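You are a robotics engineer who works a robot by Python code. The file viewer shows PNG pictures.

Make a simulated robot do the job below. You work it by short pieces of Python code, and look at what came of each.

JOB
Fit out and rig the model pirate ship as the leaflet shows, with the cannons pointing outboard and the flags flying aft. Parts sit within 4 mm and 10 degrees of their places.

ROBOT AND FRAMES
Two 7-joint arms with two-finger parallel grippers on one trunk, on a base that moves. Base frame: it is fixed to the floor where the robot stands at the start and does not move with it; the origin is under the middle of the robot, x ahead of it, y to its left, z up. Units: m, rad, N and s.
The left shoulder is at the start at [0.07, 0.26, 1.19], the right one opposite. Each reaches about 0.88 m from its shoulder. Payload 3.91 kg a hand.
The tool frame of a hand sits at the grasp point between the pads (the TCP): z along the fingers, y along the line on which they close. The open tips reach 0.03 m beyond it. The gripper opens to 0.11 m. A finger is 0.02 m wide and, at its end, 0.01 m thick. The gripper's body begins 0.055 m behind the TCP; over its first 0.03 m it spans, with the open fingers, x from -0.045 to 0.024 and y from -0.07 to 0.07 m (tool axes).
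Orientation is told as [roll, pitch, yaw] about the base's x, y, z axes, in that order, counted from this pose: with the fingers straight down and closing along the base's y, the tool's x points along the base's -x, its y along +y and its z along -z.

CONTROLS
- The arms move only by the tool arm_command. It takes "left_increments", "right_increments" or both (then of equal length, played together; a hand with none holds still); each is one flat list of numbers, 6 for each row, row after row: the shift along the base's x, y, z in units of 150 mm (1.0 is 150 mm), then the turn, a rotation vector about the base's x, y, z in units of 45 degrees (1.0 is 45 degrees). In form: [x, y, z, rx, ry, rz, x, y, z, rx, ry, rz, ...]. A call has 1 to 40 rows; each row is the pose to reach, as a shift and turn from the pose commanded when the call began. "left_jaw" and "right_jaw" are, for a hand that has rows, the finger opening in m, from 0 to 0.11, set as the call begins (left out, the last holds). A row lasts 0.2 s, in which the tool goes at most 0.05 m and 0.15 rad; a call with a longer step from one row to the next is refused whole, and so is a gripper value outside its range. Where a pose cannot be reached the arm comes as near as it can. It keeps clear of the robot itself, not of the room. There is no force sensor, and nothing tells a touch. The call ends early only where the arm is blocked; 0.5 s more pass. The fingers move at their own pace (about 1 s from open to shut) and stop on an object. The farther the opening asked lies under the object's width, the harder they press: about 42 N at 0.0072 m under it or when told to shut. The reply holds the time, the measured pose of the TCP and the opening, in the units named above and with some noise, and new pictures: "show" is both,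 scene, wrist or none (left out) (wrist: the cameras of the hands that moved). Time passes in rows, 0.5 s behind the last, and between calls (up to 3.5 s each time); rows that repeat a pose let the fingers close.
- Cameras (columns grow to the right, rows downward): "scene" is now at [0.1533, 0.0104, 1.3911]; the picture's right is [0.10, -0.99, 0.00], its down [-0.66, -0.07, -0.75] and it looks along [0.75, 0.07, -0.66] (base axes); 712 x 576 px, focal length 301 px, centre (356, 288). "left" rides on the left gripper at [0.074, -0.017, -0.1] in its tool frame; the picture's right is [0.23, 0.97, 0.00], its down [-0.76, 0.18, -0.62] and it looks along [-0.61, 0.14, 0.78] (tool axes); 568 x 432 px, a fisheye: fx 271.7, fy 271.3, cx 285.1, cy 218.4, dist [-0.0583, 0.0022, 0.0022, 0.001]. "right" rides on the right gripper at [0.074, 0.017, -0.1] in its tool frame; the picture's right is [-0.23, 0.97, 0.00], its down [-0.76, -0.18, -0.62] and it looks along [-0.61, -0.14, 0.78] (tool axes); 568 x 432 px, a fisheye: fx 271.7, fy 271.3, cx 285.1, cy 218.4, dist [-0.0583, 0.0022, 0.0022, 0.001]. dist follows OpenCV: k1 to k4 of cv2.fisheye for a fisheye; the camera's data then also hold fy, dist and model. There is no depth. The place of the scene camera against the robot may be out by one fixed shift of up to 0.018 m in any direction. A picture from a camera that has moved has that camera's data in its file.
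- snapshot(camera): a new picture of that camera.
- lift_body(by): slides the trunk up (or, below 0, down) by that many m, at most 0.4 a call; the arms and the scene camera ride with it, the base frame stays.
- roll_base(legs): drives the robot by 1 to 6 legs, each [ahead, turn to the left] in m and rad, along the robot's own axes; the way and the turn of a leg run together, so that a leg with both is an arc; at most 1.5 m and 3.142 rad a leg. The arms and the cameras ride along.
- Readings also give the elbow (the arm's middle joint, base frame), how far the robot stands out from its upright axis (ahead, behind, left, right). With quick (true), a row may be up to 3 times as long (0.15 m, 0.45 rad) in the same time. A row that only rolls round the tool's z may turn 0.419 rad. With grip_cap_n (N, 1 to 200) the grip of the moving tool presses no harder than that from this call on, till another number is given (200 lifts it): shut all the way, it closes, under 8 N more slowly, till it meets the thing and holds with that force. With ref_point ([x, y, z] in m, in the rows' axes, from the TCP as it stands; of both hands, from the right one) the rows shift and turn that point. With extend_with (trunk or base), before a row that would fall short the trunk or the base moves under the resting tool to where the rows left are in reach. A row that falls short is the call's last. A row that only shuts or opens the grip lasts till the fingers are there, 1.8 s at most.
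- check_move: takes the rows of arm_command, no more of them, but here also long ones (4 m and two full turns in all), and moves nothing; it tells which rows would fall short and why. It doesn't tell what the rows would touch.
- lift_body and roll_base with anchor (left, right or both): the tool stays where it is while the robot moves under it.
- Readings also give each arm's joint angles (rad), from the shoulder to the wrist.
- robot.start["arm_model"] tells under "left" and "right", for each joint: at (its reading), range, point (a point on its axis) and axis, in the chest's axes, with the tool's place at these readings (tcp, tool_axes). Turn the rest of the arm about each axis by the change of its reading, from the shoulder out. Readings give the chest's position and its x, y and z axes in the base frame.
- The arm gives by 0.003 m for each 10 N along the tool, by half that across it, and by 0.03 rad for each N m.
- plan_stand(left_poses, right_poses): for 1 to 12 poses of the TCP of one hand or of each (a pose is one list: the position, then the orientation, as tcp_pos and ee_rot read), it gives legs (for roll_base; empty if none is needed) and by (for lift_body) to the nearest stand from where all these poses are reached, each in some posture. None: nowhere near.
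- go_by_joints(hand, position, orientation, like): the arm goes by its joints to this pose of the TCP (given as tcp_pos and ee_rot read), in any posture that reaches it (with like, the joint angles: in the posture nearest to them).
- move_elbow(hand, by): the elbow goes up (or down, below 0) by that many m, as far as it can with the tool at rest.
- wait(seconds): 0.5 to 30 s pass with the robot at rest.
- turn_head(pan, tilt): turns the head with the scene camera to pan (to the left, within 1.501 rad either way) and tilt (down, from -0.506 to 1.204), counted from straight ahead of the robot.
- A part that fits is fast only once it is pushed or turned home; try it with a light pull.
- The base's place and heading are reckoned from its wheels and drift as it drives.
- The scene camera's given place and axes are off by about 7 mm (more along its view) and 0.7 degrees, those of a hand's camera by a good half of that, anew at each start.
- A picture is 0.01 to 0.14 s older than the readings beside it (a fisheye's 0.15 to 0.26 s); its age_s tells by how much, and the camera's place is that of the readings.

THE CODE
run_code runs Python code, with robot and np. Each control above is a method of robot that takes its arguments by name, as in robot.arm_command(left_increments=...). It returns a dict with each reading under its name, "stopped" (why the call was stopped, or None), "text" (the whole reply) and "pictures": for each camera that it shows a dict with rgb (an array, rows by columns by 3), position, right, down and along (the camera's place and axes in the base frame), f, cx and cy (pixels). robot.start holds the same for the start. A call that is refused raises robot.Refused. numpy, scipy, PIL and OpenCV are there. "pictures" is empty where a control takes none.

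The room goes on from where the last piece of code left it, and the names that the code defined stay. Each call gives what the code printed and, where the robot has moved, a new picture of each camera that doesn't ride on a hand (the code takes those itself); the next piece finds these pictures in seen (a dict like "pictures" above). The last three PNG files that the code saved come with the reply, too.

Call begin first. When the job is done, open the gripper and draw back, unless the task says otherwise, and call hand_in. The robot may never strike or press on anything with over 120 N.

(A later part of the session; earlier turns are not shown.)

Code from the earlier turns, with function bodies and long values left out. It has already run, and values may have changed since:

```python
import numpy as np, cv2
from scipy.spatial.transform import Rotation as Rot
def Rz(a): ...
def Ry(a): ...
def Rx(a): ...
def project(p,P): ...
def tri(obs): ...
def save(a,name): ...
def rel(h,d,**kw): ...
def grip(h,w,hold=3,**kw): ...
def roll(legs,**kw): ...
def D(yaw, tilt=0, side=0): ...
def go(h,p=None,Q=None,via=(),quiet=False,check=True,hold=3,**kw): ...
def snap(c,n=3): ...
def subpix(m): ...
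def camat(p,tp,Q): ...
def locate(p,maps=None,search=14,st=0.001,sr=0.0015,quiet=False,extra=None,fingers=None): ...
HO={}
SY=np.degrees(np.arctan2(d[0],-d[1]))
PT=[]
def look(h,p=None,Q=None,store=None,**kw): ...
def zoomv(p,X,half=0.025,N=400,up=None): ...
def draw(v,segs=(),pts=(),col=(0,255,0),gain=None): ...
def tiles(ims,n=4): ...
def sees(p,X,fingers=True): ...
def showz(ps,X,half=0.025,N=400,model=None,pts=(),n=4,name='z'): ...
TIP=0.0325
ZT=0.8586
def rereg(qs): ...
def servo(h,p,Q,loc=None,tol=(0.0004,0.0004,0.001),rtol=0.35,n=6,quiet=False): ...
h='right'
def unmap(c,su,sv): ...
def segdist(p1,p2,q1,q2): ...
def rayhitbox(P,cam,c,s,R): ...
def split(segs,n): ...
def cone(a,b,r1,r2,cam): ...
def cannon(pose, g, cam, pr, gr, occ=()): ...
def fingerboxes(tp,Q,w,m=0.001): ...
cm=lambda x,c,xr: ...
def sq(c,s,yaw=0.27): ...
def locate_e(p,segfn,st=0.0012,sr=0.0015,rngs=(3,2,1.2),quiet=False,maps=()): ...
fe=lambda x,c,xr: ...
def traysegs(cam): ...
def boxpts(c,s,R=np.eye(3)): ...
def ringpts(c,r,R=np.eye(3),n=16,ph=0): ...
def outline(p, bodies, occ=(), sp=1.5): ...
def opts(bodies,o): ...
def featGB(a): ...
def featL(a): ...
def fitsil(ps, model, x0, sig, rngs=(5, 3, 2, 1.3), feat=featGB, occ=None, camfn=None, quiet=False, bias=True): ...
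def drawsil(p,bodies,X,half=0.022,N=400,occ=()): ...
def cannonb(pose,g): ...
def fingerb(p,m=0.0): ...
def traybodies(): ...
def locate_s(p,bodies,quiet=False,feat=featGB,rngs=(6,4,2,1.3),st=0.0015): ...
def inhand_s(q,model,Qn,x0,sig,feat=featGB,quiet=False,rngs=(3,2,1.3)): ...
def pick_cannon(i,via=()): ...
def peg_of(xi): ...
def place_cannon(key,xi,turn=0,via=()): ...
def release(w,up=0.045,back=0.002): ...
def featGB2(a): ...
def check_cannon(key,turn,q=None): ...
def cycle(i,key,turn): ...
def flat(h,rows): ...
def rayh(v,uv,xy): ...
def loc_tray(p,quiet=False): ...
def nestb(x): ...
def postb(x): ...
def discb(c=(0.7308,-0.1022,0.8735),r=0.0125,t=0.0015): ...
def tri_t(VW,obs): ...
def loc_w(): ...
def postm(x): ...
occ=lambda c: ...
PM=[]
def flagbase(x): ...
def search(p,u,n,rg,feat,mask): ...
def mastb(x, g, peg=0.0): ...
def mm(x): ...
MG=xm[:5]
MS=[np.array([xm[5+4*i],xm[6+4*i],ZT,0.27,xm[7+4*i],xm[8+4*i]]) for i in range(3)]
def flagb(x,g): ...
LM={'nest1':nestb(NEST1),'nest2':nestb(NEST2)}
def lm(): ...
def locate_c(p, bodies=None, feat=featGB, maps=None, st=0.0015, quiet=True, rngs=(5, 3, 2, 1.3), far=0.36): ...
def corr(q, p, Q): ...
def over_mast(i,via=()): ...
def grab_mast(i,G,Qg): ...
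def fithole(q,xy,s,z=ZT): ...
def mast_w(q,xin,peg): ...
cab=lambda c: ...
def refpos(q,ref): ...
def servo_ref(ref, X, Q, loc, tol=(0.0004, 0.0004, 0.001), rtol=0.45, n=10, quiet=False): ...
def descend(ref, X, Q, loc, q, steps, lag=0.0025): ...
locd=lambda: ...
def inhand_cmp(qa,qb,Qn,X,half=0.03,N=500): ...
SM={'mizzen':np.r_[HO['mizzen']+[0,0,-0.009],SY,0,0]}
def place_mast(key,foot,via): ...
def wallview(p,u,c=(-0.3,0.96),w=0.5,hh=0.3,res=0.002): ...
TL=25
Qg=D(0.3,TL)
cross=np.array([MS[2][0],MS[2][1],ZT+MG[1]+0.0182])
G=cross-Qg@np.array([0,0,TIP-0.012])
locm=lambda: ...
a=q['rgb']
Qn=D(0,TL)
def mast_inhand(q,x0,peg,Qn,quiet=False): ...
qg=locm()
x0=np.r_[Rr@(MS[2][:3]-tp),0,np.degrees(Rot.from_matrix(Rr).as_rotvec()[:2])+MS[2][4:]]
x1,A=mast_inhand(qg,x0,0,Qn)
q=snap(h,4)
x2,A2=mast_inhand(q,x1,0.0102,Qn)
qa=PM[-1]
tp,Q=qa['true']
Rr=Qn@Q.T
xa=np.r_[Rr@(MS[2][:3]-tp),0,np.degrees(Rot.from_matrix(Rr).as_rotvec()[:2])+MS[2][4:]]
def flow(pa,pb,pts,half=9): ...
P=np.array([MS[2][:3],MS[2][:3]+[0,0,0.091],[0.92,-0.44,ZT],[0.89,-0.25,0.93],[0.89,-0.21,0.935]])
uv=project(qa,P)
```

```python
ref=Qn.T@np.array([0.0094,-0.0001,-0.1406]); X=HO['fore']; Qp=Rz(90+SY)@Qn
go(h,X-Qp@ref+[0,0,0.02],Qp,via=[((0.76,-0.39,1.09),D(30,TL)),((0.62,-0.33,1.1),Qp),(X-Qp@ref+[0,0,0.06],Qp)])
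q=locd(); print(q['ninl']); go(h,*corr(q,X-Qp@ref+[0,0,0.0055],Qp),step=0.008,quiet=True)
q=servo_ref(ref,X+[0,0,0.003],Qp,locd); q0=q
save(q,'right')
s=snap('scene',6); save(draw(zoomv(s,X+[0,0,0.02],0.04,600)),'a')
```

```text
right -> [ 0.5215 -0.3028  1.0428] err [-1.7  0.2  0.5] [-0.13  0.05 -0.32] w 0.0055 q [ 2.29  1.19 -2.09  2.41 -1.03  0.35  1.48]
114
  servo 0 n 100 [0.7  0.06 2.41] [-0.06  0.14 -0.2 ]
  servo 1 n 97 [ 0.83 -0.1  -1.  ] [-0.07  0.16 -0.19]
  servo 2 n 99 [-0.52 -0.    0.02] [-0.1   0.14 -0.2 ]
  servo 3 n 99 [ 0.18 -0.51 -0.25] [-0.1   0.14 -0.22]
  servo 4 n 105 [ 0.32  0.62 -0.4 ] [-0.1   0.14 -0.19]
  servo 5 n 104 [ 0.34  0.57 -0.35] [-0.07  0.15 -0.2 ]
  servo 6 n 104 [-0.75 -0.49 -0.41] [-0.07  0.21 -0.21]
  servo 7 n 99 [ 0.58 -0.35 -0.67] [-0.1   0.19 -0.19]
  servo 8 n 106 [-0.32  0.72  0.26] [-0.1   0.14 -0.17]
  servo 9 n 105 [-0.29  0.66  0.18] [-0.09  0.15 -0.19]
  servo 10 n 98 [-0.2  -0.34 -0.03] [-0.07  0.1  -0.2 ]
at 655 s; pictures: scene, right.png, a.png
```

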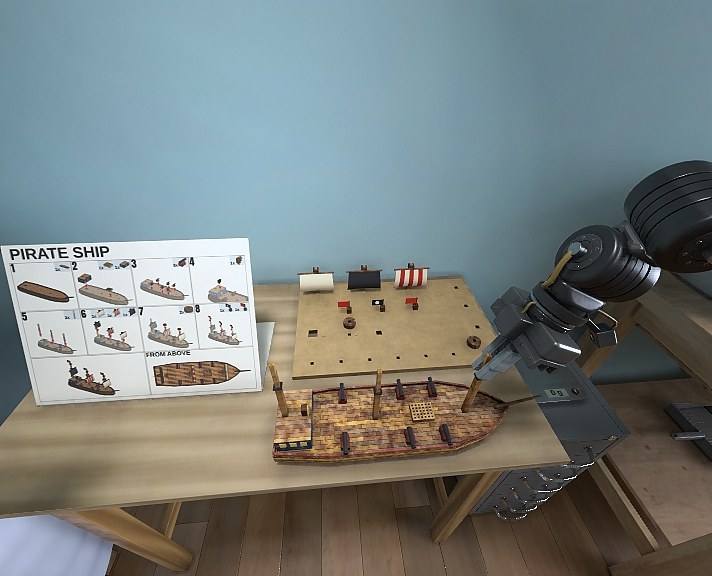

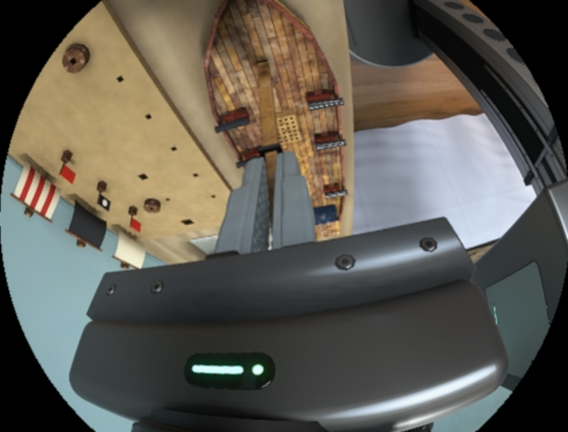

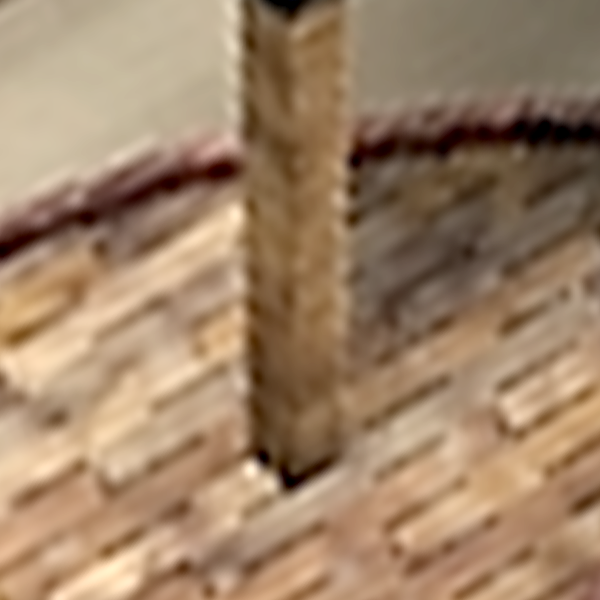

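```python
q,lg=descend(ref,X,Qp,locd,q,[0.004,0.003,0.004,0.004,0.004,0.003,0.002,0.002,0.002])
save(inhand_cmp(q0,q,Qn,(0.009,0,-0.04)),'a')
```

```text
down 4.0 n 98 true [ 0.46 -0.89  0.5 ] [ 0.14  0.1  -0.2 ] lag 1.5
  down 7.0 n 93 true [ 0.47 -0.38 -3.35] [-0.09  0.14 -0.19] lag 0.7
  down 11.0 n 95 true [ 0.46 -0.7  -7.98] [ 0.01  0.1  -0.21] lag 0.0
  down 15.0 n 95 true [  0.48  -0.75 -12.04] [-0.1   0.2  -0.23] lag -0.0
  down 19.0 n 95 true [  0.58  -0.26 -15.3 ] [-0.15  0.22 -0.23] lag 0.7
  down 22.0 n 89 true [  0.57  -0.56 -17.4 ] [-0.11  0.18 -0.22] lag 1.6
  down 24.0 n 93 true [  0.55  -0.39 -17.48] [-0.03  0.06 -0.21] lag 3.5
at 664 s; pictures: scene, a.png
```

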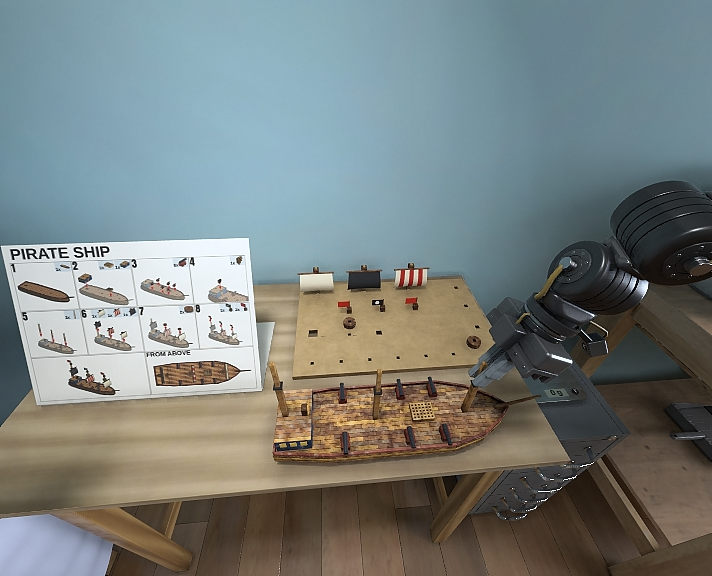

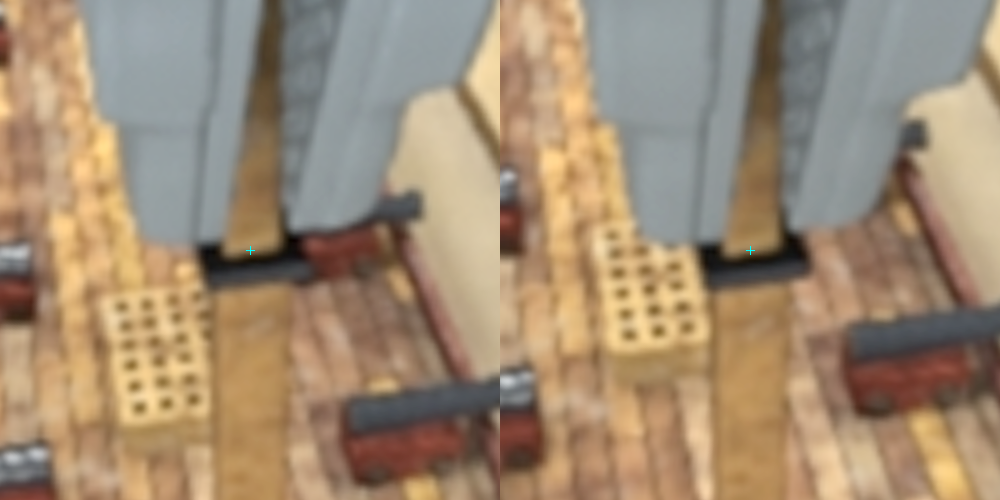

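```python
release(0.032,up=0.09,back=0.0035)
PS=[]; PS.append(locate(snap(h,4)))
for p,Q in [((0.60,-0.30,1.10),D(110,25)),((0.62,-0.20,1.12),D(150,20)),((0.62,-0.08,1.12),D(180,20)),((0.63,-0.10,1.12),D(225,25)),((0.58,-0.10,1.13),D(110,20))]:
    try: look(h,p,Q,PS,jaw=0.11)
    except RuntimeError as e: print(e)
SM['fore']=np.r_[HO['fore']+[0,0,-0.007],SY,0,0]
def shipmast(x,key): return mastb(x,MG,x[2]-HO[key][2])
ims=[]
for k in ['mizzen','main','fore']:
    ps=[p for p in PS if sees(p,SM[k][:3]+[0,0,0.1],False)]
    SM[k]=fitsil(ps,lambda x:shipmast(x,k),SM[k],[.0005,.0005,.003,1,1,1],rngs=(3,2,1.3),feat=None,occ=fingerb,bias=False); print(k,len(ps),'depth',(HO[k][2]-SM[k][2])*1e3+11)
    ims+=[drawsil(p,shipmast(SM[k],k),SM[k][:3]+[0,0,0.09],0.06,380) for p in (ps+ps)[:4]]
save(tiles(ims),'a')
```

```text
loc n 124 / 136 med 0.13 tool [ 0.5215 -0.3034  1.0955] -cmd [-2.2 -1.  -1.8] [-0.22 -0.17 -0.37] -read [ 0.  -1.2 -0.3]
  loc n 110 / 119 med 0.12 tool [ 0.5983 -0.3015  1.0961] -cmd [-1.7 -1.5 -3.9] [ 0.18  0.29 -0.09] -read [ 1.9  0.2 -0.5]
  loc n 167 / 194 med 0.17 tool [ 0.6192 -0.2018  1.1182] -cmd [-0.8 -1.8 -1.8] [-0.06  0.24 -0.01] -read [-0.6  0.8 -0.1]
  loc n 198 / 211 med 0.13 tool [ 0.6192 -0.0797  1.1186] -cmd [-0.8  0.3 -1.4] [ 0.09  0.23 -0.12] -read [-0.7  0.7 -0.9]
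  loc n 154 / 161 med 0.12 tool [ 0.6293 -0.0995  1.1188] -cmd [-0.7  0.5 -1.2] [-0.23 -0.09 -0.4 ] -read [ 1.2  0.8 -0.7]
  loc n 92 / 103 med 0.12 tool [ 0.578  -0.1003  1.1286] -cmd [-2.  -0.3 -1.4] [-0.02  0.09 -0.41] -read [-0.9 -1.6  0. ]
  sil n 504 rms 0.73 [ 0.5204  0.0161  0.9062 -0.6936 -0.0928 -0.219  -0.    ] sd [  0.11   0.1    0.13 586.43  63.67  71.15   0.1 ]
mizzen 4 depth 19.23381539371393
  sil n 652 rms 0.68 [ 0.5208 -0.1337  0.8746  0.8494 -0.0811 -0.1466  0.    ] sd [  0.08   0.08   0.12 516.09  48.79  48.4    0.1 ]
main 6 depth 18.638084661416357
  sil n 606 rms 0.60 [ 0.5216 -0.2936  0.8748  1.2884  0.0972  0.0208  0.    ] sd [  0.08   0.08   0.1  518.99  47.42  45.12   0.1 ]
fore 5 depth 18.453550507082408
at 680 s; pictures: scene, a.png
```

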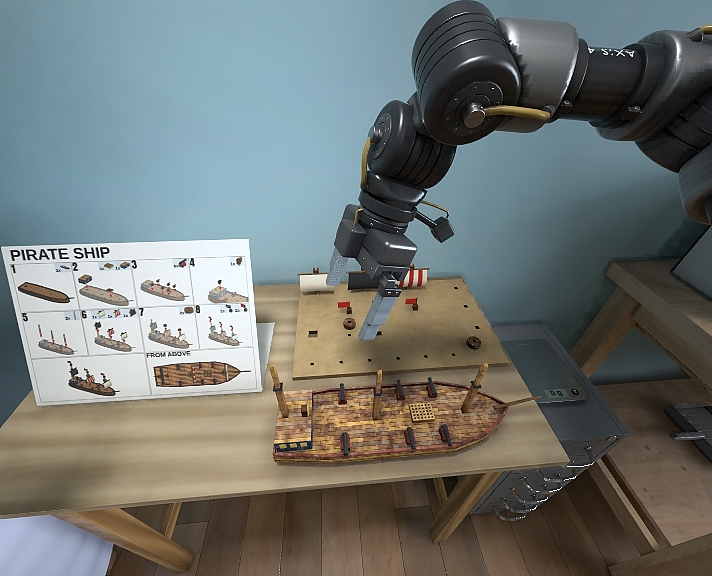

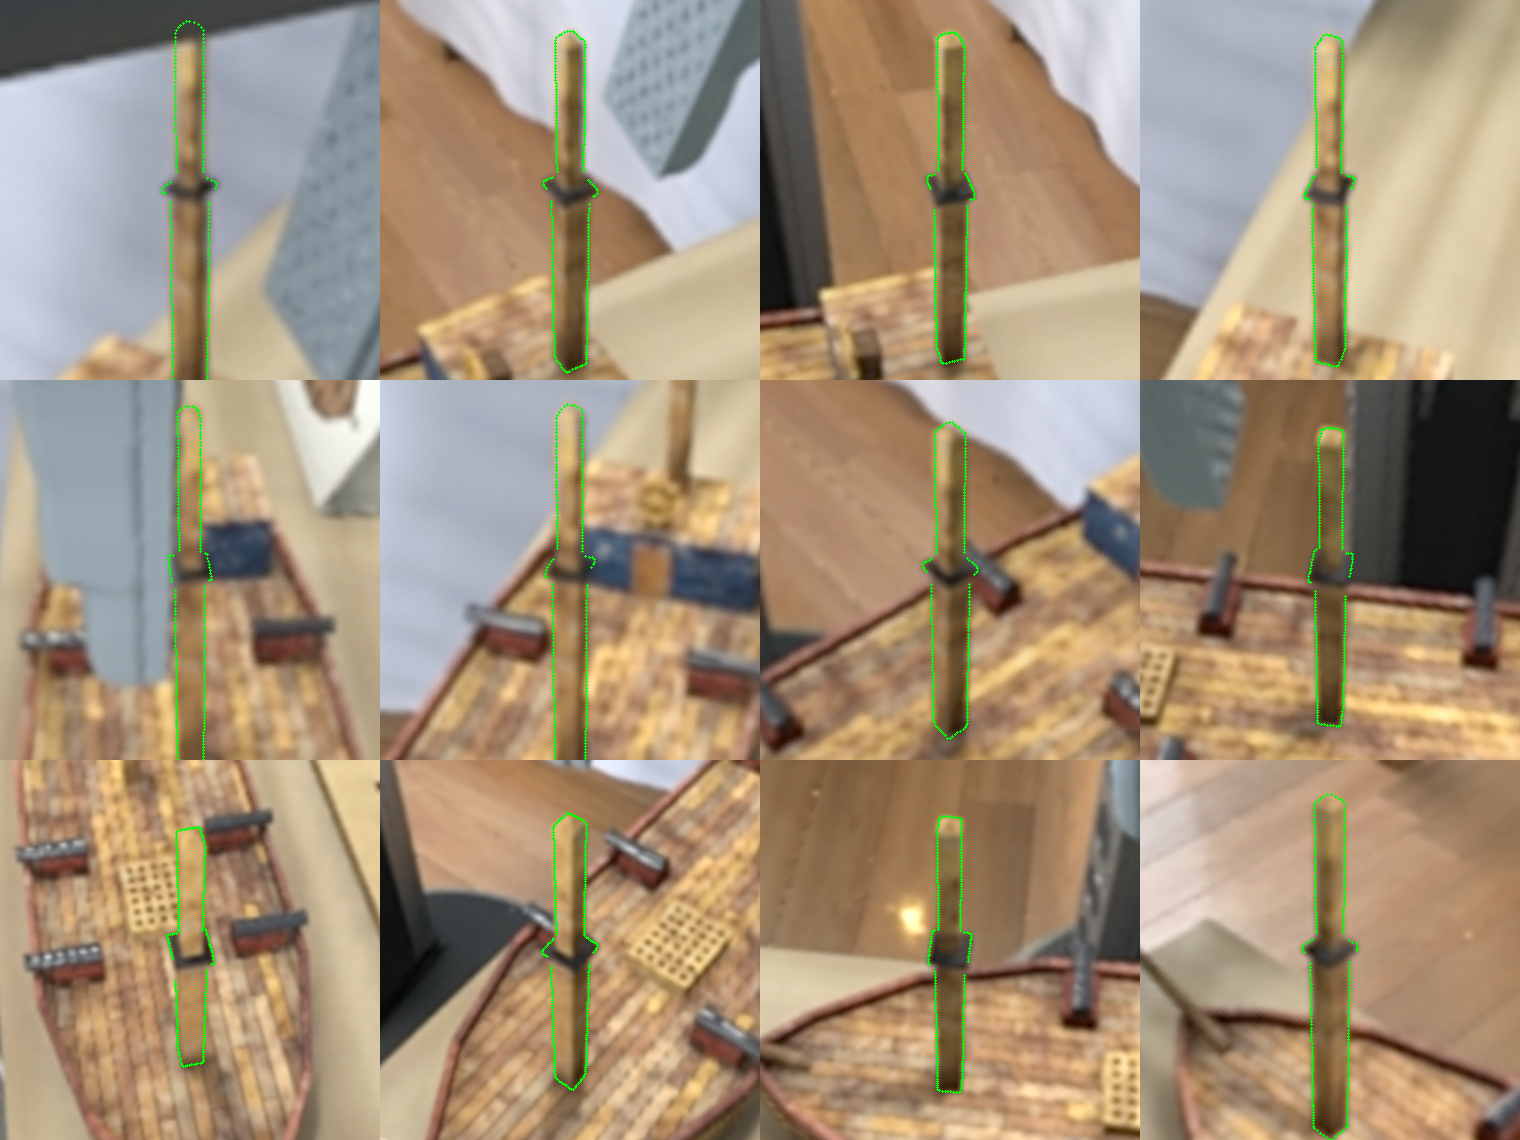

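```python
def masttop(k,hh=None):
    x=SM[k]; return x[:3]+Rx(x[4])@Ry(x[5])@np.array([0,0,MG[4] if hh is None else hh])
print({k:masttop(k) for k in SM})
go(h,(0.56,-0.2,1.13),D(90),quiet=True)
roll([[0.12,0]])
qs=[]
for p,Q in [((0.68,-0.2,1.10),D(90)),((0.70,-0.16,1.03),D(90,10))]:
    go(h,p,Q,quiet=True); qs.append(locate(snap(h,3),search=30,st=0.01,sr=0.01))
rereg(qs)
PV=[]
for p,Q in [((0.85,-0.31,1.0),D(80,30)),((0.86,-0.25,1.0),D(75,5)),((0.85,-0.21,1.0),D(30,15)),((0.84,-0.13,0.99),D(20,40)),((0.85,-0.1,1.0),D(45,10))]:
    try: go(h,p,Q,quiet=True); PV.append(locate_c(snap(h,4),quiet=False))
    except RuntimeError as e: print(e)
save(tiles([p['rgb'][:300] for p in PV],3),'all')
X=np.array([0.895,-0.235,0.925]); VS=showz(PV+[PM[-1]],X,0.045,N=520,name='a',n=3,pts=[X])
```

```text
{'mizzen': array([0.5198, 0.0163, 1.0523]), 'main': array([ 0.5204, -0.1335,  1.0207]), 'fore': array([ 0.5216, -0.2939,  1.0209])}
roll None [0.2244, 0.0106, 0.464] [0.4173, 0.4055, 1.2191] [0.7023, 0.0189, 1.1304]
  loc n 133 / 142 med 0.15 tool [ 0.678  -0.2004  1.0992] -cmd [-2.  -0.4 -0.8] [-0.01  0.2  -0.05] -read [0.  0.9 0.9]
  loc n 142 / 152 med 0.10 tool [ 0.7002 -0.1586  1.0297] -cmd [ 0.2  1.4 -0.3] [-0.25  0.17  0.05] -read [ 0.5 -0.2 -0.9]
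rereg yaw 0.04 shift at ship [ 0.2  0.2 -0. ]
  locc n 194 0 rms 0.68 tool [ 0.8499 -0.3123  0.9997] -cmd [-0.1 -2.3 -0.3] -read [ 1.3 -0.6  0.5] [0.02 0.03 0.03]
  locc n 250 0 rms 0.71 tool [ 0.8602 -0.2508  1.0012] -cmd [ 0.2 -0.8  1.2] -read [ 1.  -0.6 -0.4] [0.01 0.08 0.05]
  locc n 366 0 rms 0.55 tool [ 0.8502 -0.2096  0.9997] -cmd [ 0.2  0.4 -0.3] -read [ 0.9 -0.4 -0.1] [-0.04  0.02  0.05]
  locc n 245 0 rms 0.40 tool [ 0.8377 -0.1314  0.9912] -cmd [-2.3 -1.4  1.2] -read [-1.3  1.5 -0.3] [ 0.1 -0.   0. ]
  locc n 281 0 rms 0.62 tool [ 0.8487 -0.1012  1.0009] -cmd [-1.3 -1.2  0.9] -read [-0.1 -1.1 -0.9] [ 0.01 -0.02 -0.09]
at 696 s; pictures: scene, all.png, a.png
```

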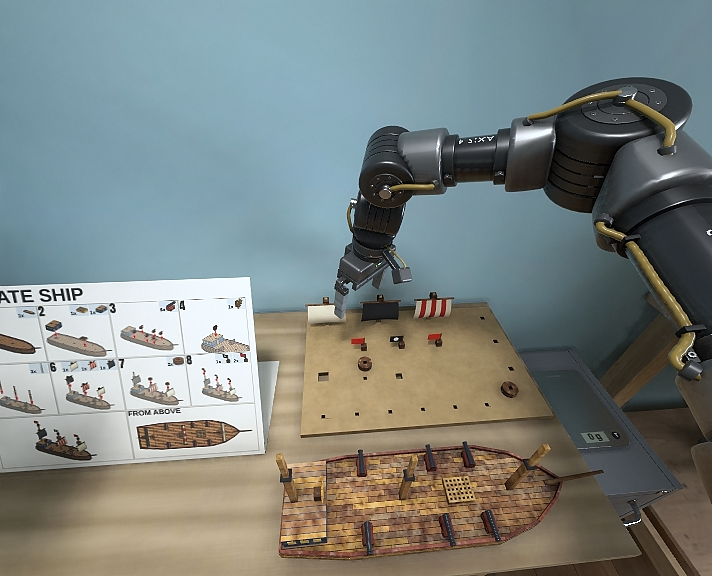

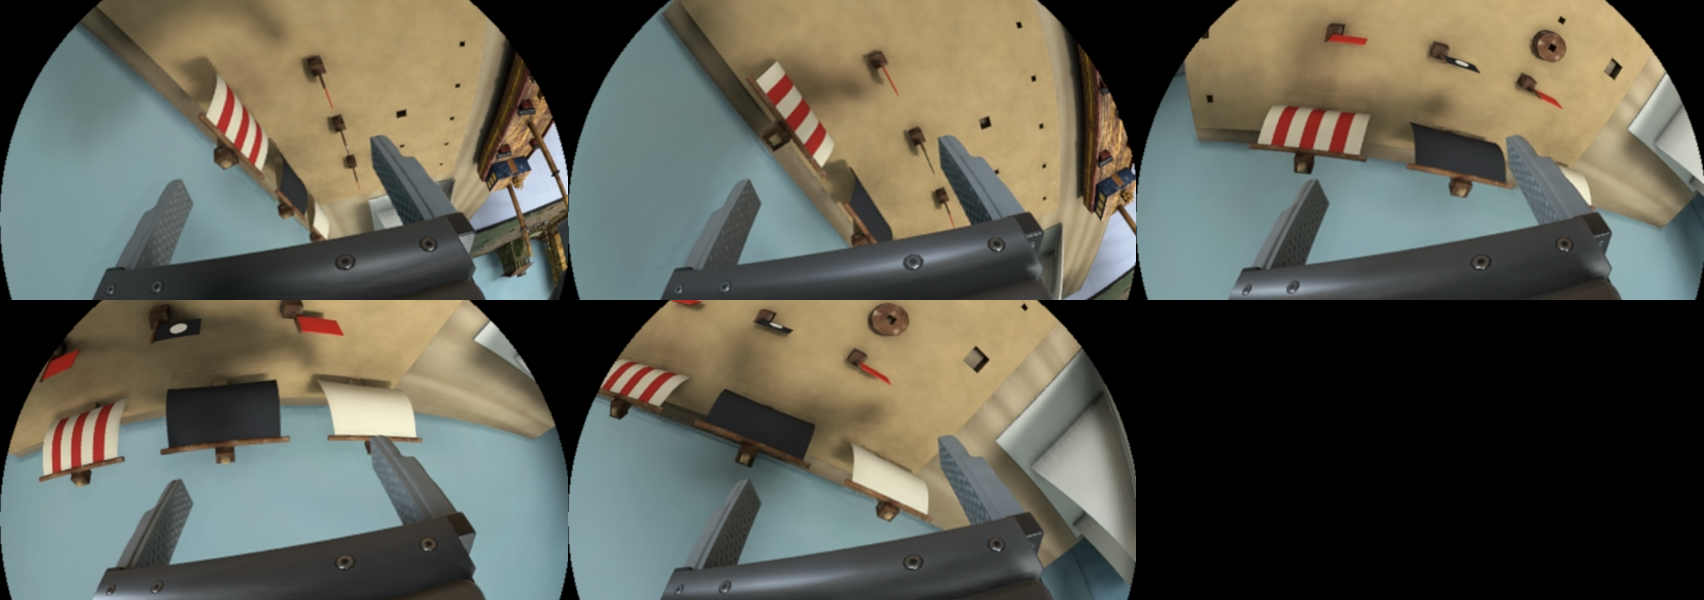

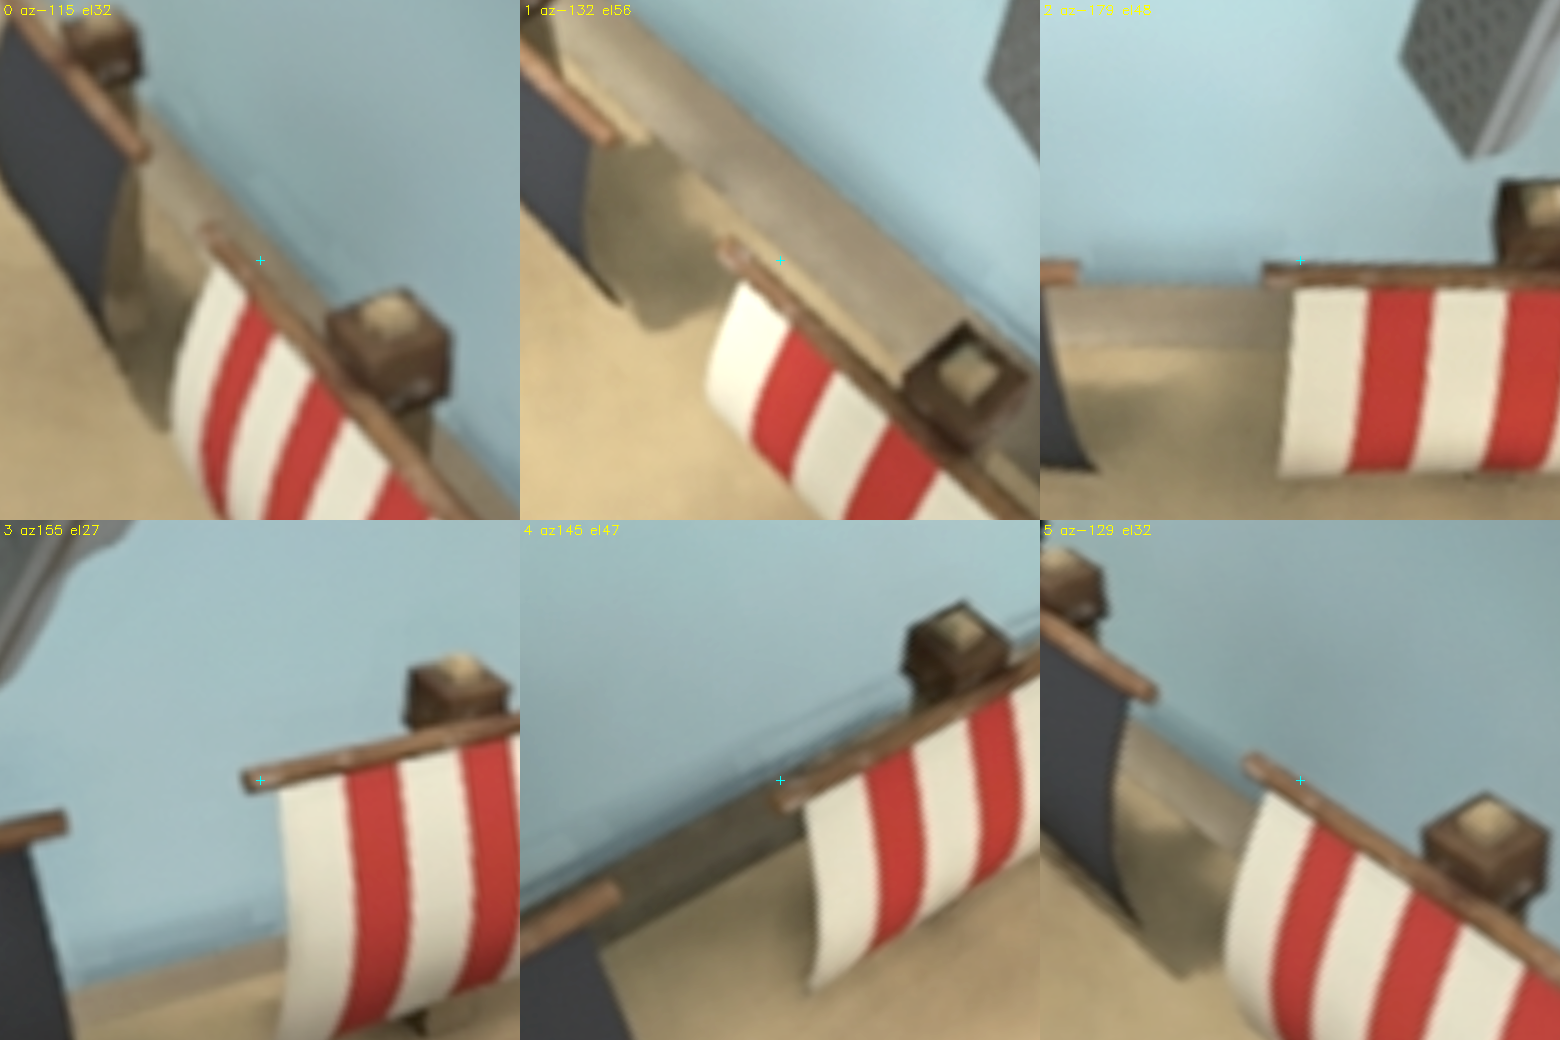

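```python
def tri_v(VS,obs,N,n): return tri([(VS[i],(u-N*(i%n),v-N*(i//n))) for i,u,v in obs])
print('post top',tri_v(VS,[(0,390,315),(1,968,372),(3,458,666),(4,960,627),(5,1485,820)],520,3))
print('yard left end',tri_v(VS,[(0,210,233),(1,727,245),(2,1266,275),(3,246,783),(4,782,802),(5,1251,763)],520,3))
print('black yard right end',tri_v(VS,[(0,143,152),(1,610,137),(2,1079,272),(3,64,822),(4,616,893),(5,1152,692)],520,3))
for p in PV: print(p['rms'],np.round((p['true'][0]-p['fk'][0])*1e3,1))
save(tiles([drawsil(p,lm(),(0.80,-0.19,0.87),0.11,520) for p in PV],3),'a')
```

```text
post top (array([ 0.897 , -0.2759,  0.9381]), [array([1. , 0.9]), array([2.2, 1. ]), array([0.6, 2.2]), array([ 0.1, -0.2]), array([-2.5, -3.9])])
yard left end (array([ 0.8881, -0.2295,  0.929 ]), [array([0.3, 1.1]), array([1.2, 4.3]), array([ 0.4, -0.5]), array([ 2. , -1.3]), array([-4.7,  0.5]), array([-2.4, -2.6])])
black yard right end (array([ 0.8878, -0.1979,  0.9293]), [array([0.2, 3.3]), array([4.3, 4.2]), array([-2.1, -0.6]), array([ 0.4, -2.2]), array([-3.2, -3.5]), array([-6.4, -1.6])])
0.6769237545157823 [-1.1  0.5 -0.7]
0.7106668145777726 [ 0.  -0.9 -0.8]
0.5535290936874763 [-0.1 -0.1 -0.9]
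0.39938963892337415 [-1.9 -0.9 -1.2]
0.6178379664443219 [-1.2  0.1 -1. ]
at 696 s; pictures: a.png
```

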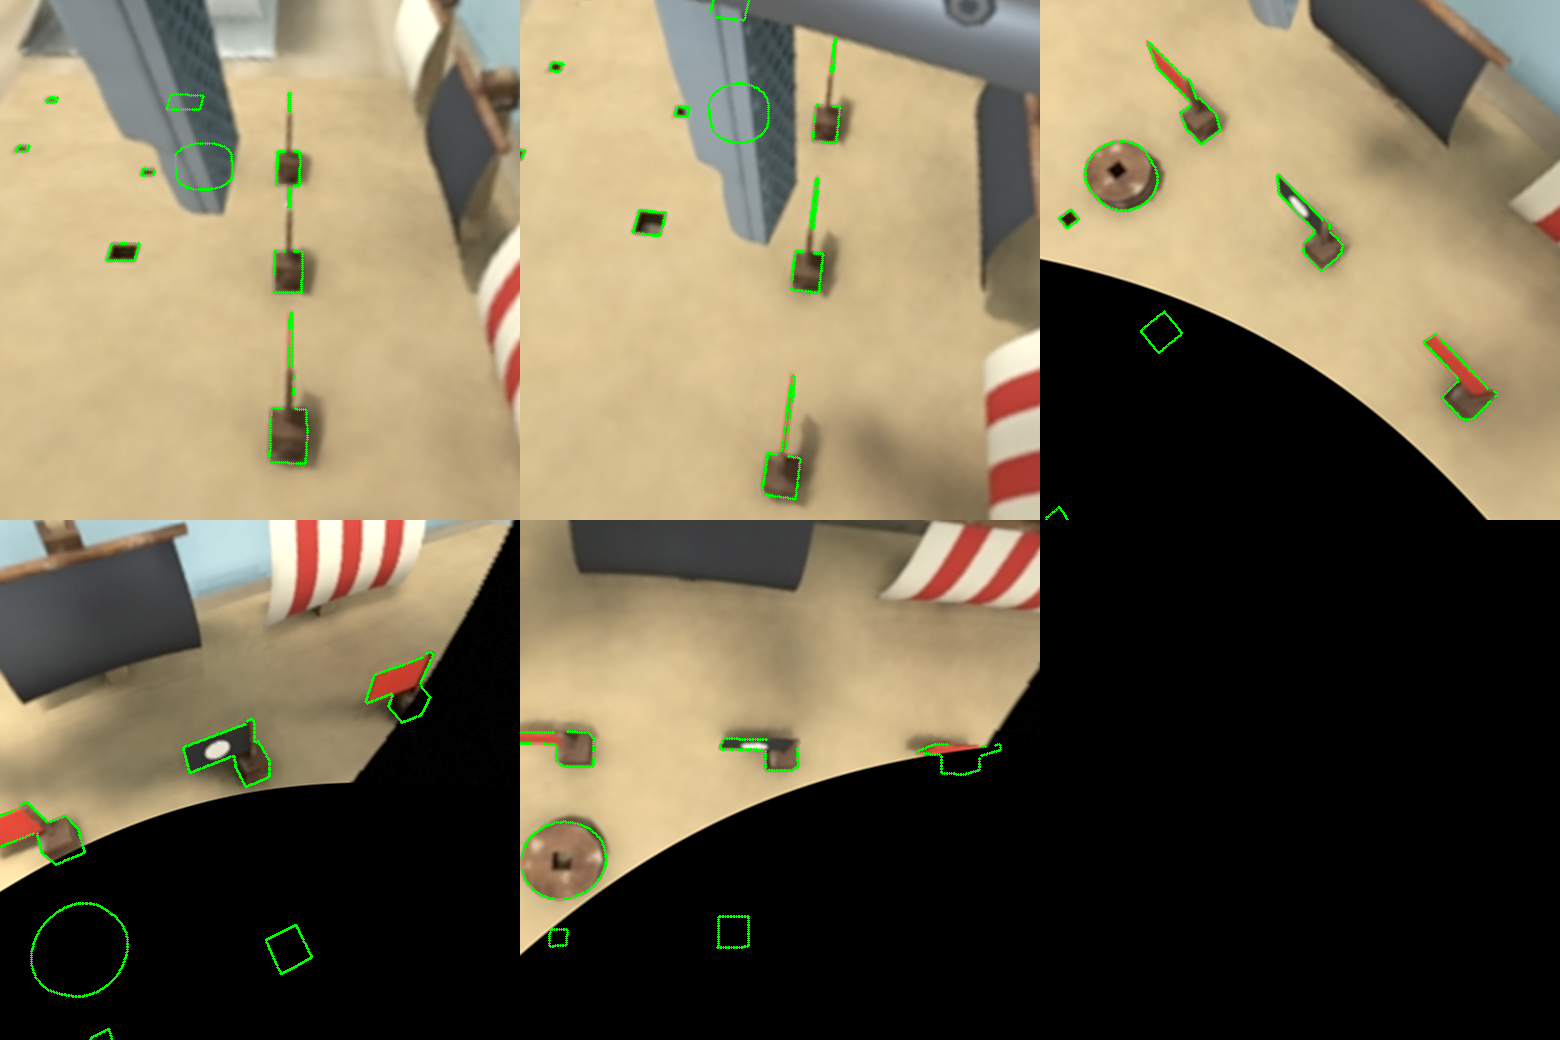

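```python
def sailb(x,g,cloth=True):
    # x: centre of the sleeve's top, yaw (0: cloth toward -x), lean about x, lean about y
    # g: sleeve width, sleeve height, yard ahead, yard below top, yard radius, yard half length, cloth half width, cloth drop, belly, foot ahead
    R=Rx(x[4])@Ry(x[5])@Rz(x[3]); o=np.array(x[:3])
    B=[boxpts(o+R@[0,0,-g[1]/2],(g[0],g[0],g[1]),R),np.vstack([ringpts(o+R@[-g[2],s*g[5],-g[3]],g[4],R@Rx(90),10) for s in(-1,1)])]
    if cloth:
        t=np.linspace(0,1,8); B.append(np.array([o+R@[-(g[2]+g[9]*a+g[8]*np.sin(np.pi*a)),s*g[6],-g[3]-0.0015-g[7]*a] for a in t for s in(-1,1)]))
    return B
SV={'striped':-0.276,'black':-0.1515,'white':-0.027}
def sm(x): return [b for i in range(3) for b in sailb([*x[10+4*i:14+4*i],0,0],x[:10])]
x0=[0.0145,0.012,0.009,0.009,0.002,0.0465,0.041,0.052,0.008,0.002]+[0.897,-0.276,0.9375,0.27,0.8965,-0.1515,0.9375,0.27,0.896,-0.027,0.9375,0.27]
ps=PV+[PM[-1]]+[p for p in PT[12:16]]
xs=fitsil(ps,sm,x0,[.002]*7+[.005,.004,.004]+[.002,.002,.002,1]*3,rngs=(4,3,2,1.3),feat=None,occ=fingerb,bias=False)
SG=xs[:10]; SL={k:np.r_[xs[10+4*i:14+4*i],0,0] for i,k in enumerate(SV)}
save(tiles([drawsil(p,sm(xs),SL[k][:3]-[0.005,0,0.02],0.055,400) for k,idx in [('striped',(0,1,2,5)),('black',(2,3,4,6)),('white',(3,4,8,9))] for p in [ps[i] for i in idx]]),'a')
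```

```text
sil n 3512 rms 0.95 [ 0.0136  0.012   0.0087  0.0078  0.0022  0.0468  0.0413  0.0531  0.0087  0.0037  0.8971 -0.2756  0.9368  0.3897  0.896  -0.151   0.9368  0.4342
  0.8947 -0.0266  0.9369 -0.1725 -0.    ] sd [ 0.05  0.13  0.06  0.07  0.02  0.05  0.03  0.12  0.07  0.09  0.05  0.03  0.06 39.8   0.06  0.02  0.06 45.72  0.1   0.07  0.1  82.18  0.1 ]
at 696 s; pictures: a.png
```

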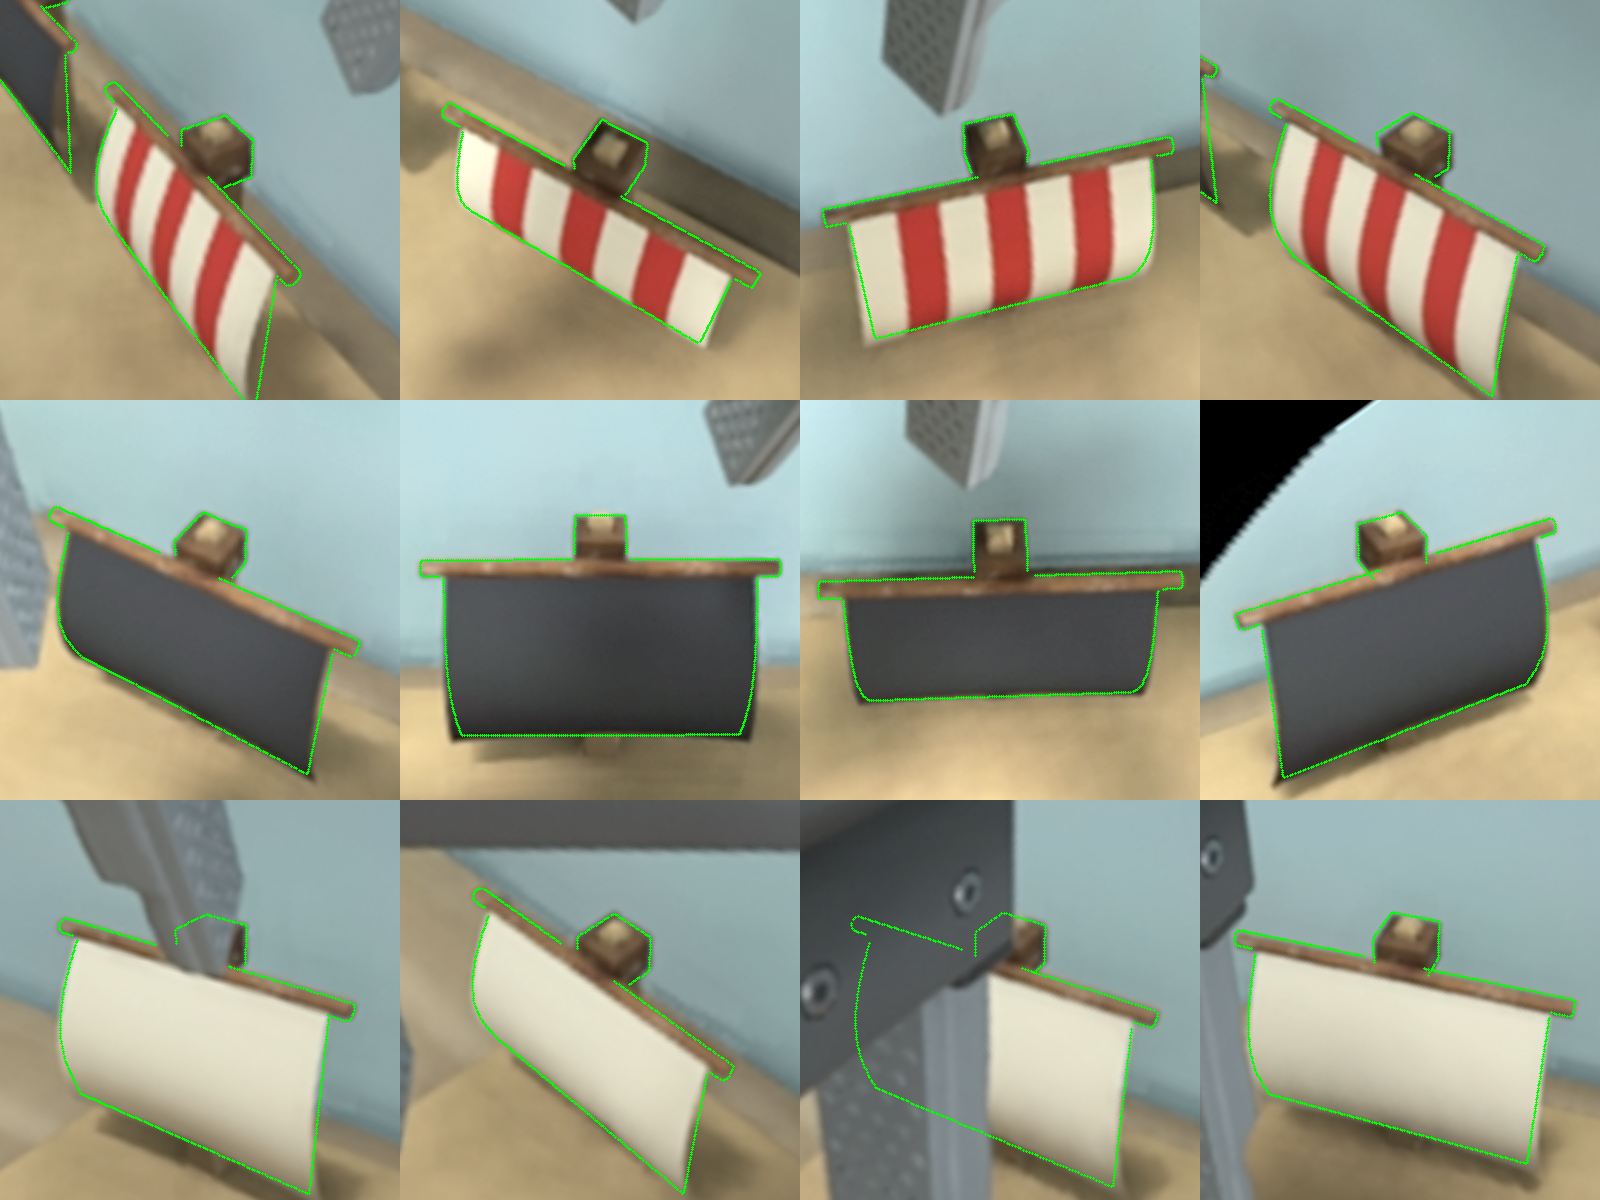

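```python
def sailb(x,g,cloth=True):
    R=Rx(x[4])@Ry(x[5])@Rz(x[3]); o=np.array(x[:3])
    B=[boxpts(o+R@[0,0,-g[1]/2],(g[0],g[0],g[1]),R),np.vstack([ringpts(o+R@[-g[2],s*g[5],-g[3]],g[4],R@Rx(90),10) for s in(-1,1)])]
    if cloth:
        t=np.linspace(0,1,8); B.append(np.array([o+R@[-(g[2]+g[9]*a+g[8]*np.sin(np.pi*a)),s*(g[6]+g[10]*a),-g[3]-0.0015-g[7]*a] for a in t for s in(-1,1)]))
    return B
def sm(x): return [b for i in range(3) for b in sailb([*x[11+4*i:15+4*i],0,0],x[:11])]
xs=fitsil(ps,sm,np.r_[xs[:10],0.003,xs[10:]],[.002]*7+[.005,.004,.004,.003]+[.002,.002,.002,1]*3,rngs=(3,2,1.3),feat=None,occ=fingerb,bias=False)
SG=xs[:11]; SL={k:np.r_[xs[11+4*i:15+4*i],0,0] for i,k in enumerate(SV)}
for k in SL: LM[k]=sailb(SL[k],SG)
TS=15; Qs=D(0,TS)
def sail_grasp(k):
    Qg=Rz(0.3)@Qs; corner=SL[k][:3]+[-0.004,0,-0.0095]
    return corner-Qg@np.array([0.01,0,TIP]),Qg
locs=lambda quiet=True:locate_c(snap(h,3),feat=None,rngs=(4,3,2,1.3),quiet=quiet)
G,Qg=sail_grasp('black'); print(G)
go(h,G+[0,0,0.035],Qg,jaw=0.03); q=locs(False)
save(drawsil(q,lm(),SL['black'][:3]-[0.02,0,0.03],0.1,800),'a'); save(q,'right')
```

```text
sil n 3573 rms 0.93 [ 0.0136  0.012   0.0087  0.0077  0.0022  0.0467  0.0406  0.0524  0.0079  0.0044  0.0031  0.8971 -0.2755  0.9368  0.3345  0.896  -0.151   0.9368
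  0.4474  0.8946 -0.0268  0.937  -0.3478 -0.    ] sd [ 0.05  0.13  0.06  0.07  0.02  0.05  0.04  0.12  0.09  0.09  0.1   0.05  0.03  0.06 40.14  0.06  0.02  0.06 43.93  0.09  0.06  0.09 80.08  0.1 ]
[ 0.8932 -0.151   0.9613]
right -> [ 0.8932 -0.151   0.9963] err [-1.4 -2.   0.9] [0.28 0.22 0.3 ] w 0.0592 q [ 1.88  0.39 -1.96  1.44 -1.24  0.07  2.79]
  locc n 823 0 rms 0.87 tool [ 0.8923 -0.151   0.9955] -cmd [-1.   0.  -0.8] -read [ 0.7  0.4 -0.9] [-0.05  0.09  0.24]
at 699 s; pictures: scene, a.png, right.png
```

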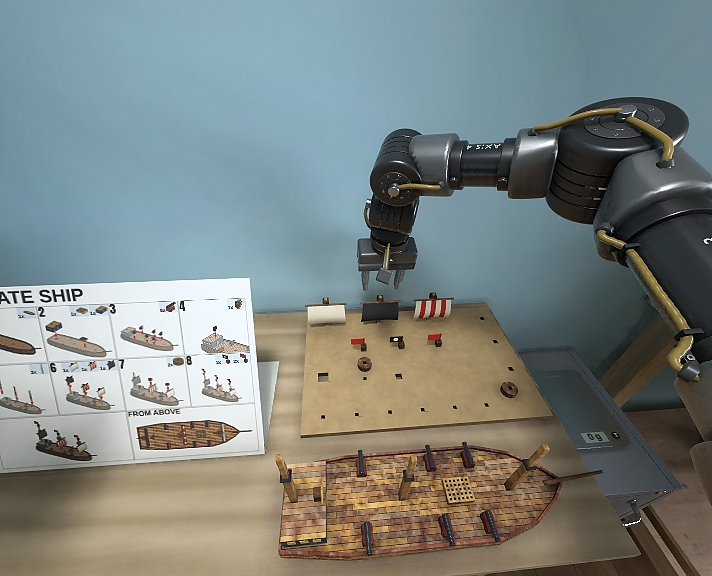

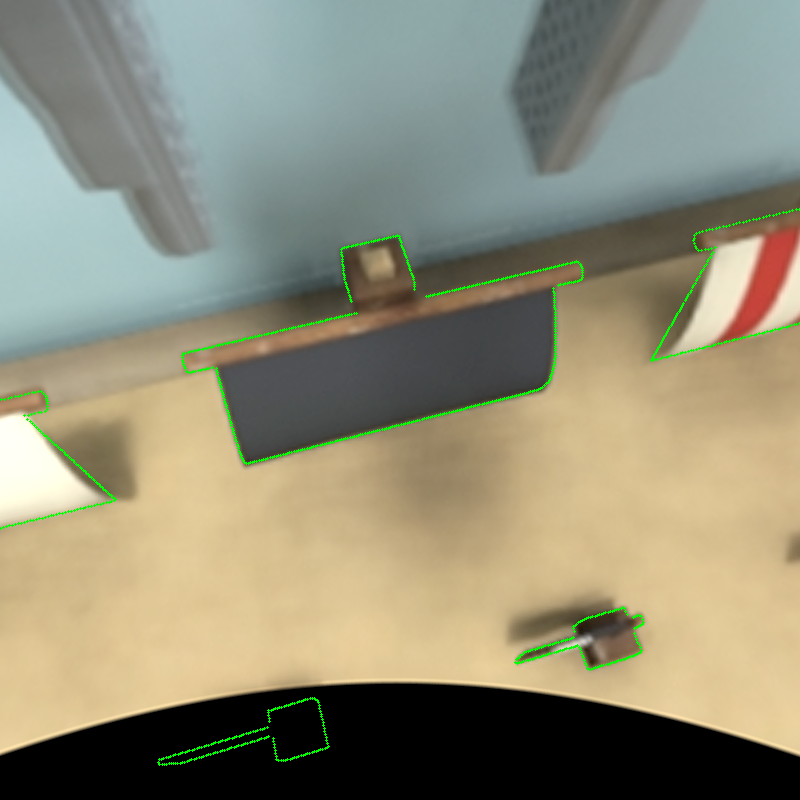

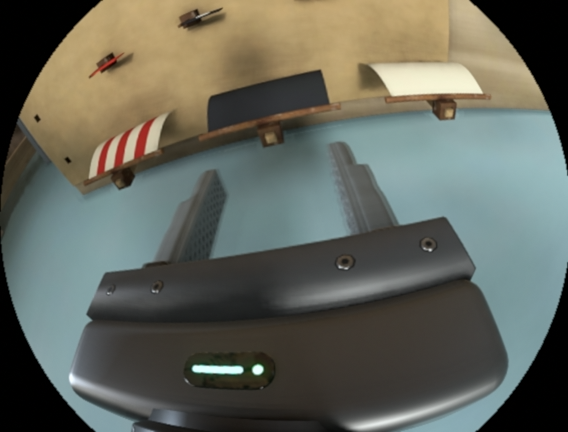

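```python
def to_sail(k,q):
    G,Qg=sail_grasp(k)
    go(h,*corr(q,G+[0,0,0.008],Qg),step=0.008,quiet=True)
    q=servo(h,G+[0,0,0.007],Qg,loc=locs,tol=(0.0006,0.0006,0.0012),rtol=0.5)
    rel(h,(0,0,-0.007-(q['true'][0][2]-G[2]-0.007)),step=0.002,hold=3,quiet=True)
    return servo(h,G,Qg,loc=locs,tol=(0.0009,0.0005,0.0012),rtol=0.5)
q=to_sail('black',q); qa=q
save(drawsil(q,lm(),SL['black'][:3]-[0.005,0,0.01],0.055,800),'a')
```

```text
servo 0 n 902 [-0.99  0.58  1.45] [ 0.08 -0.43 -0.33]
  servo 1 n 902 [-0.42 -0.85  0.23] [0.09 0.07 0.18]
  servo 2 n 905 [1.15 0.33 0.38] [0.07 0.28 0.21]
  servo 3 n 910 [-0.37  0.12 -0.38] [-0.18 -0.08 -0.14]
  servo 0 n 896 [ 0.17  0.23 -0.09] [-0.18  0.04 -0.12]
at 706 s; pictures: scene, a.png
```

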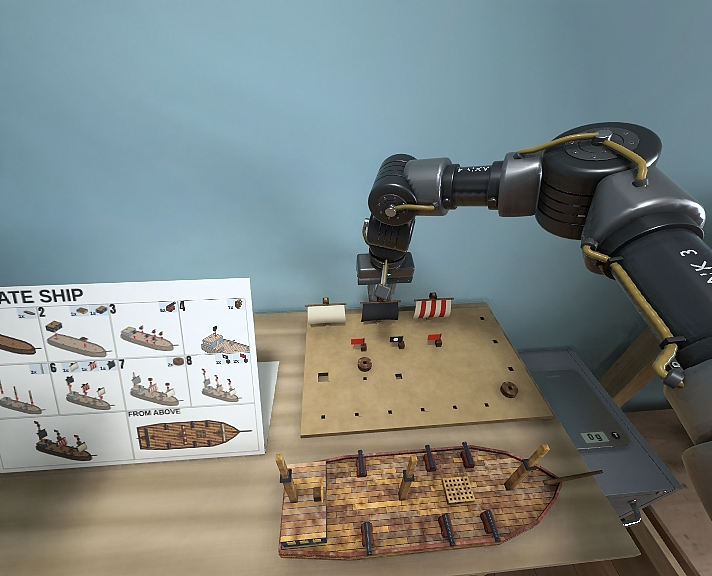

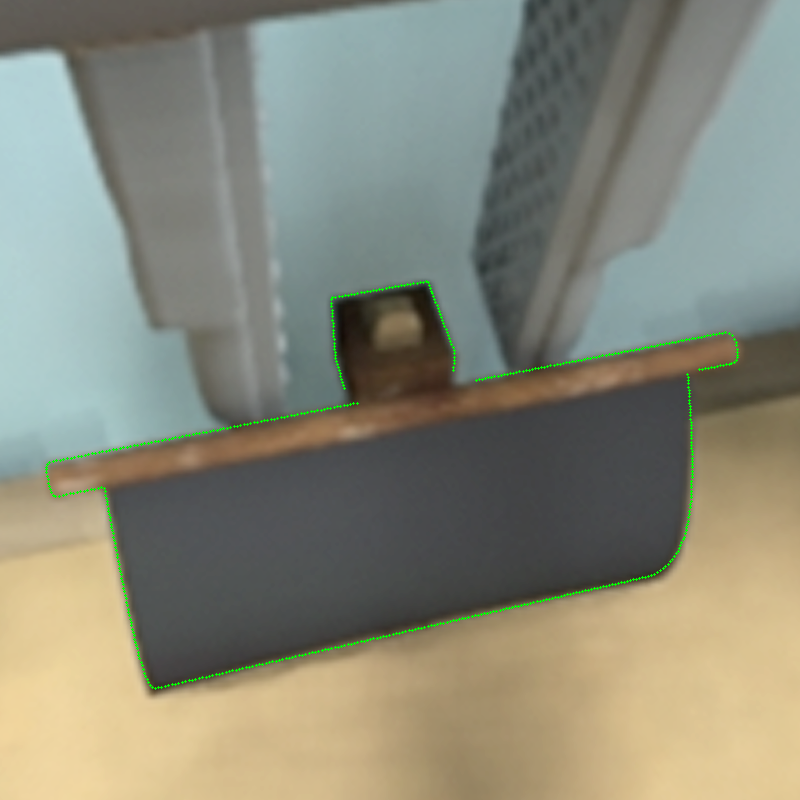

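```python
def sail_inhand(q,x0,quiet=False,sz=0.0005):
    tq=camat(q,np.zeros(3),Qs)
    x=fitsil([tq],lambda x:sailb(x,SG),x0,[.001,.001,sz,1,1,1],rngs=(2.5,2,1.3),feat=None,occ=fingerb,bias=False,quiet=quiet)
    return x,drawsil(tq,sailb(x,SG),x[:3]-[0.005,0,0.01],0.055,520)
def grab_sail(k,qa):
    tp,Q=qa['true']; Rr=Qs@Q.T; rv=np.degrees(Rot.from_matrix(Rr).as_rotvec()); x0=np.r_[Rr@(SL[k][:3]-tp),SL[k][3]+rv[2],rv[:2]]; print('before',x0*[1e3,1e3,1e3,1,1,1])
    xa,A0=sail_inhand(qa,x0)
    grip(h,0.0,hold=8,grip_cap_n=15); qg=snap(h,3); del LM[k]
    x1,A1=sail_inhand(qg,xa)
    rel(h,(0,0,0.016),step=0.002,hold=0,quiet=True); rel(h,(0,0,0.034),step=0.008,hold=3,quiet=True)
    q=snap(h,4); x2,A2=sail_inhand(q,x1); save(np.hstack([A0,A1,A2]),'a'); save(q,'right')
    return x2+(x0-xa)*[0,0,0,0,1,1],x2
xin,xraw=grab_sail('black',qa); print(xin)
```

```text
before [  2.6004  -0.1704 -24.3876   0.267    0.1829  -0.0421]
  sil n 288 rms 0.64 [ 0.0024 -0.0002 -0.0244  0.5066  0.4084 -0.2417 -0.    ] sd [  0.09   0.05   0.11 107.85 121.5   75.93   0.1 ]
right at [ 0.896  -0.1515  0.9607] err mm [ 1.3 -0.2 -0.9] rot deg [ 0.13  0.2  -0.09] w 0.0136 t 709.4
  sil n 256 rms 0.67 [ 0.0018  0.0002 -0.0238  0.046   0.4096  0.6689  0.    ] sd [  0.12   0.09   0.14 163.03 203.25  85.05   0.1 ]
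  sil n 256 rms 0.67 [ 0.0018  0.0002 -0.0238  0.0126  0.3815  0.724  -0.    ] sd [  0.11   0.08   0.13 160.38 201.29  82.86   0.1 ]
[ 0.0018  0.0002 -0.0238  0.0126  0.1559  0.9236]
at 713 s; pictures: scene, a.png, right.png
```

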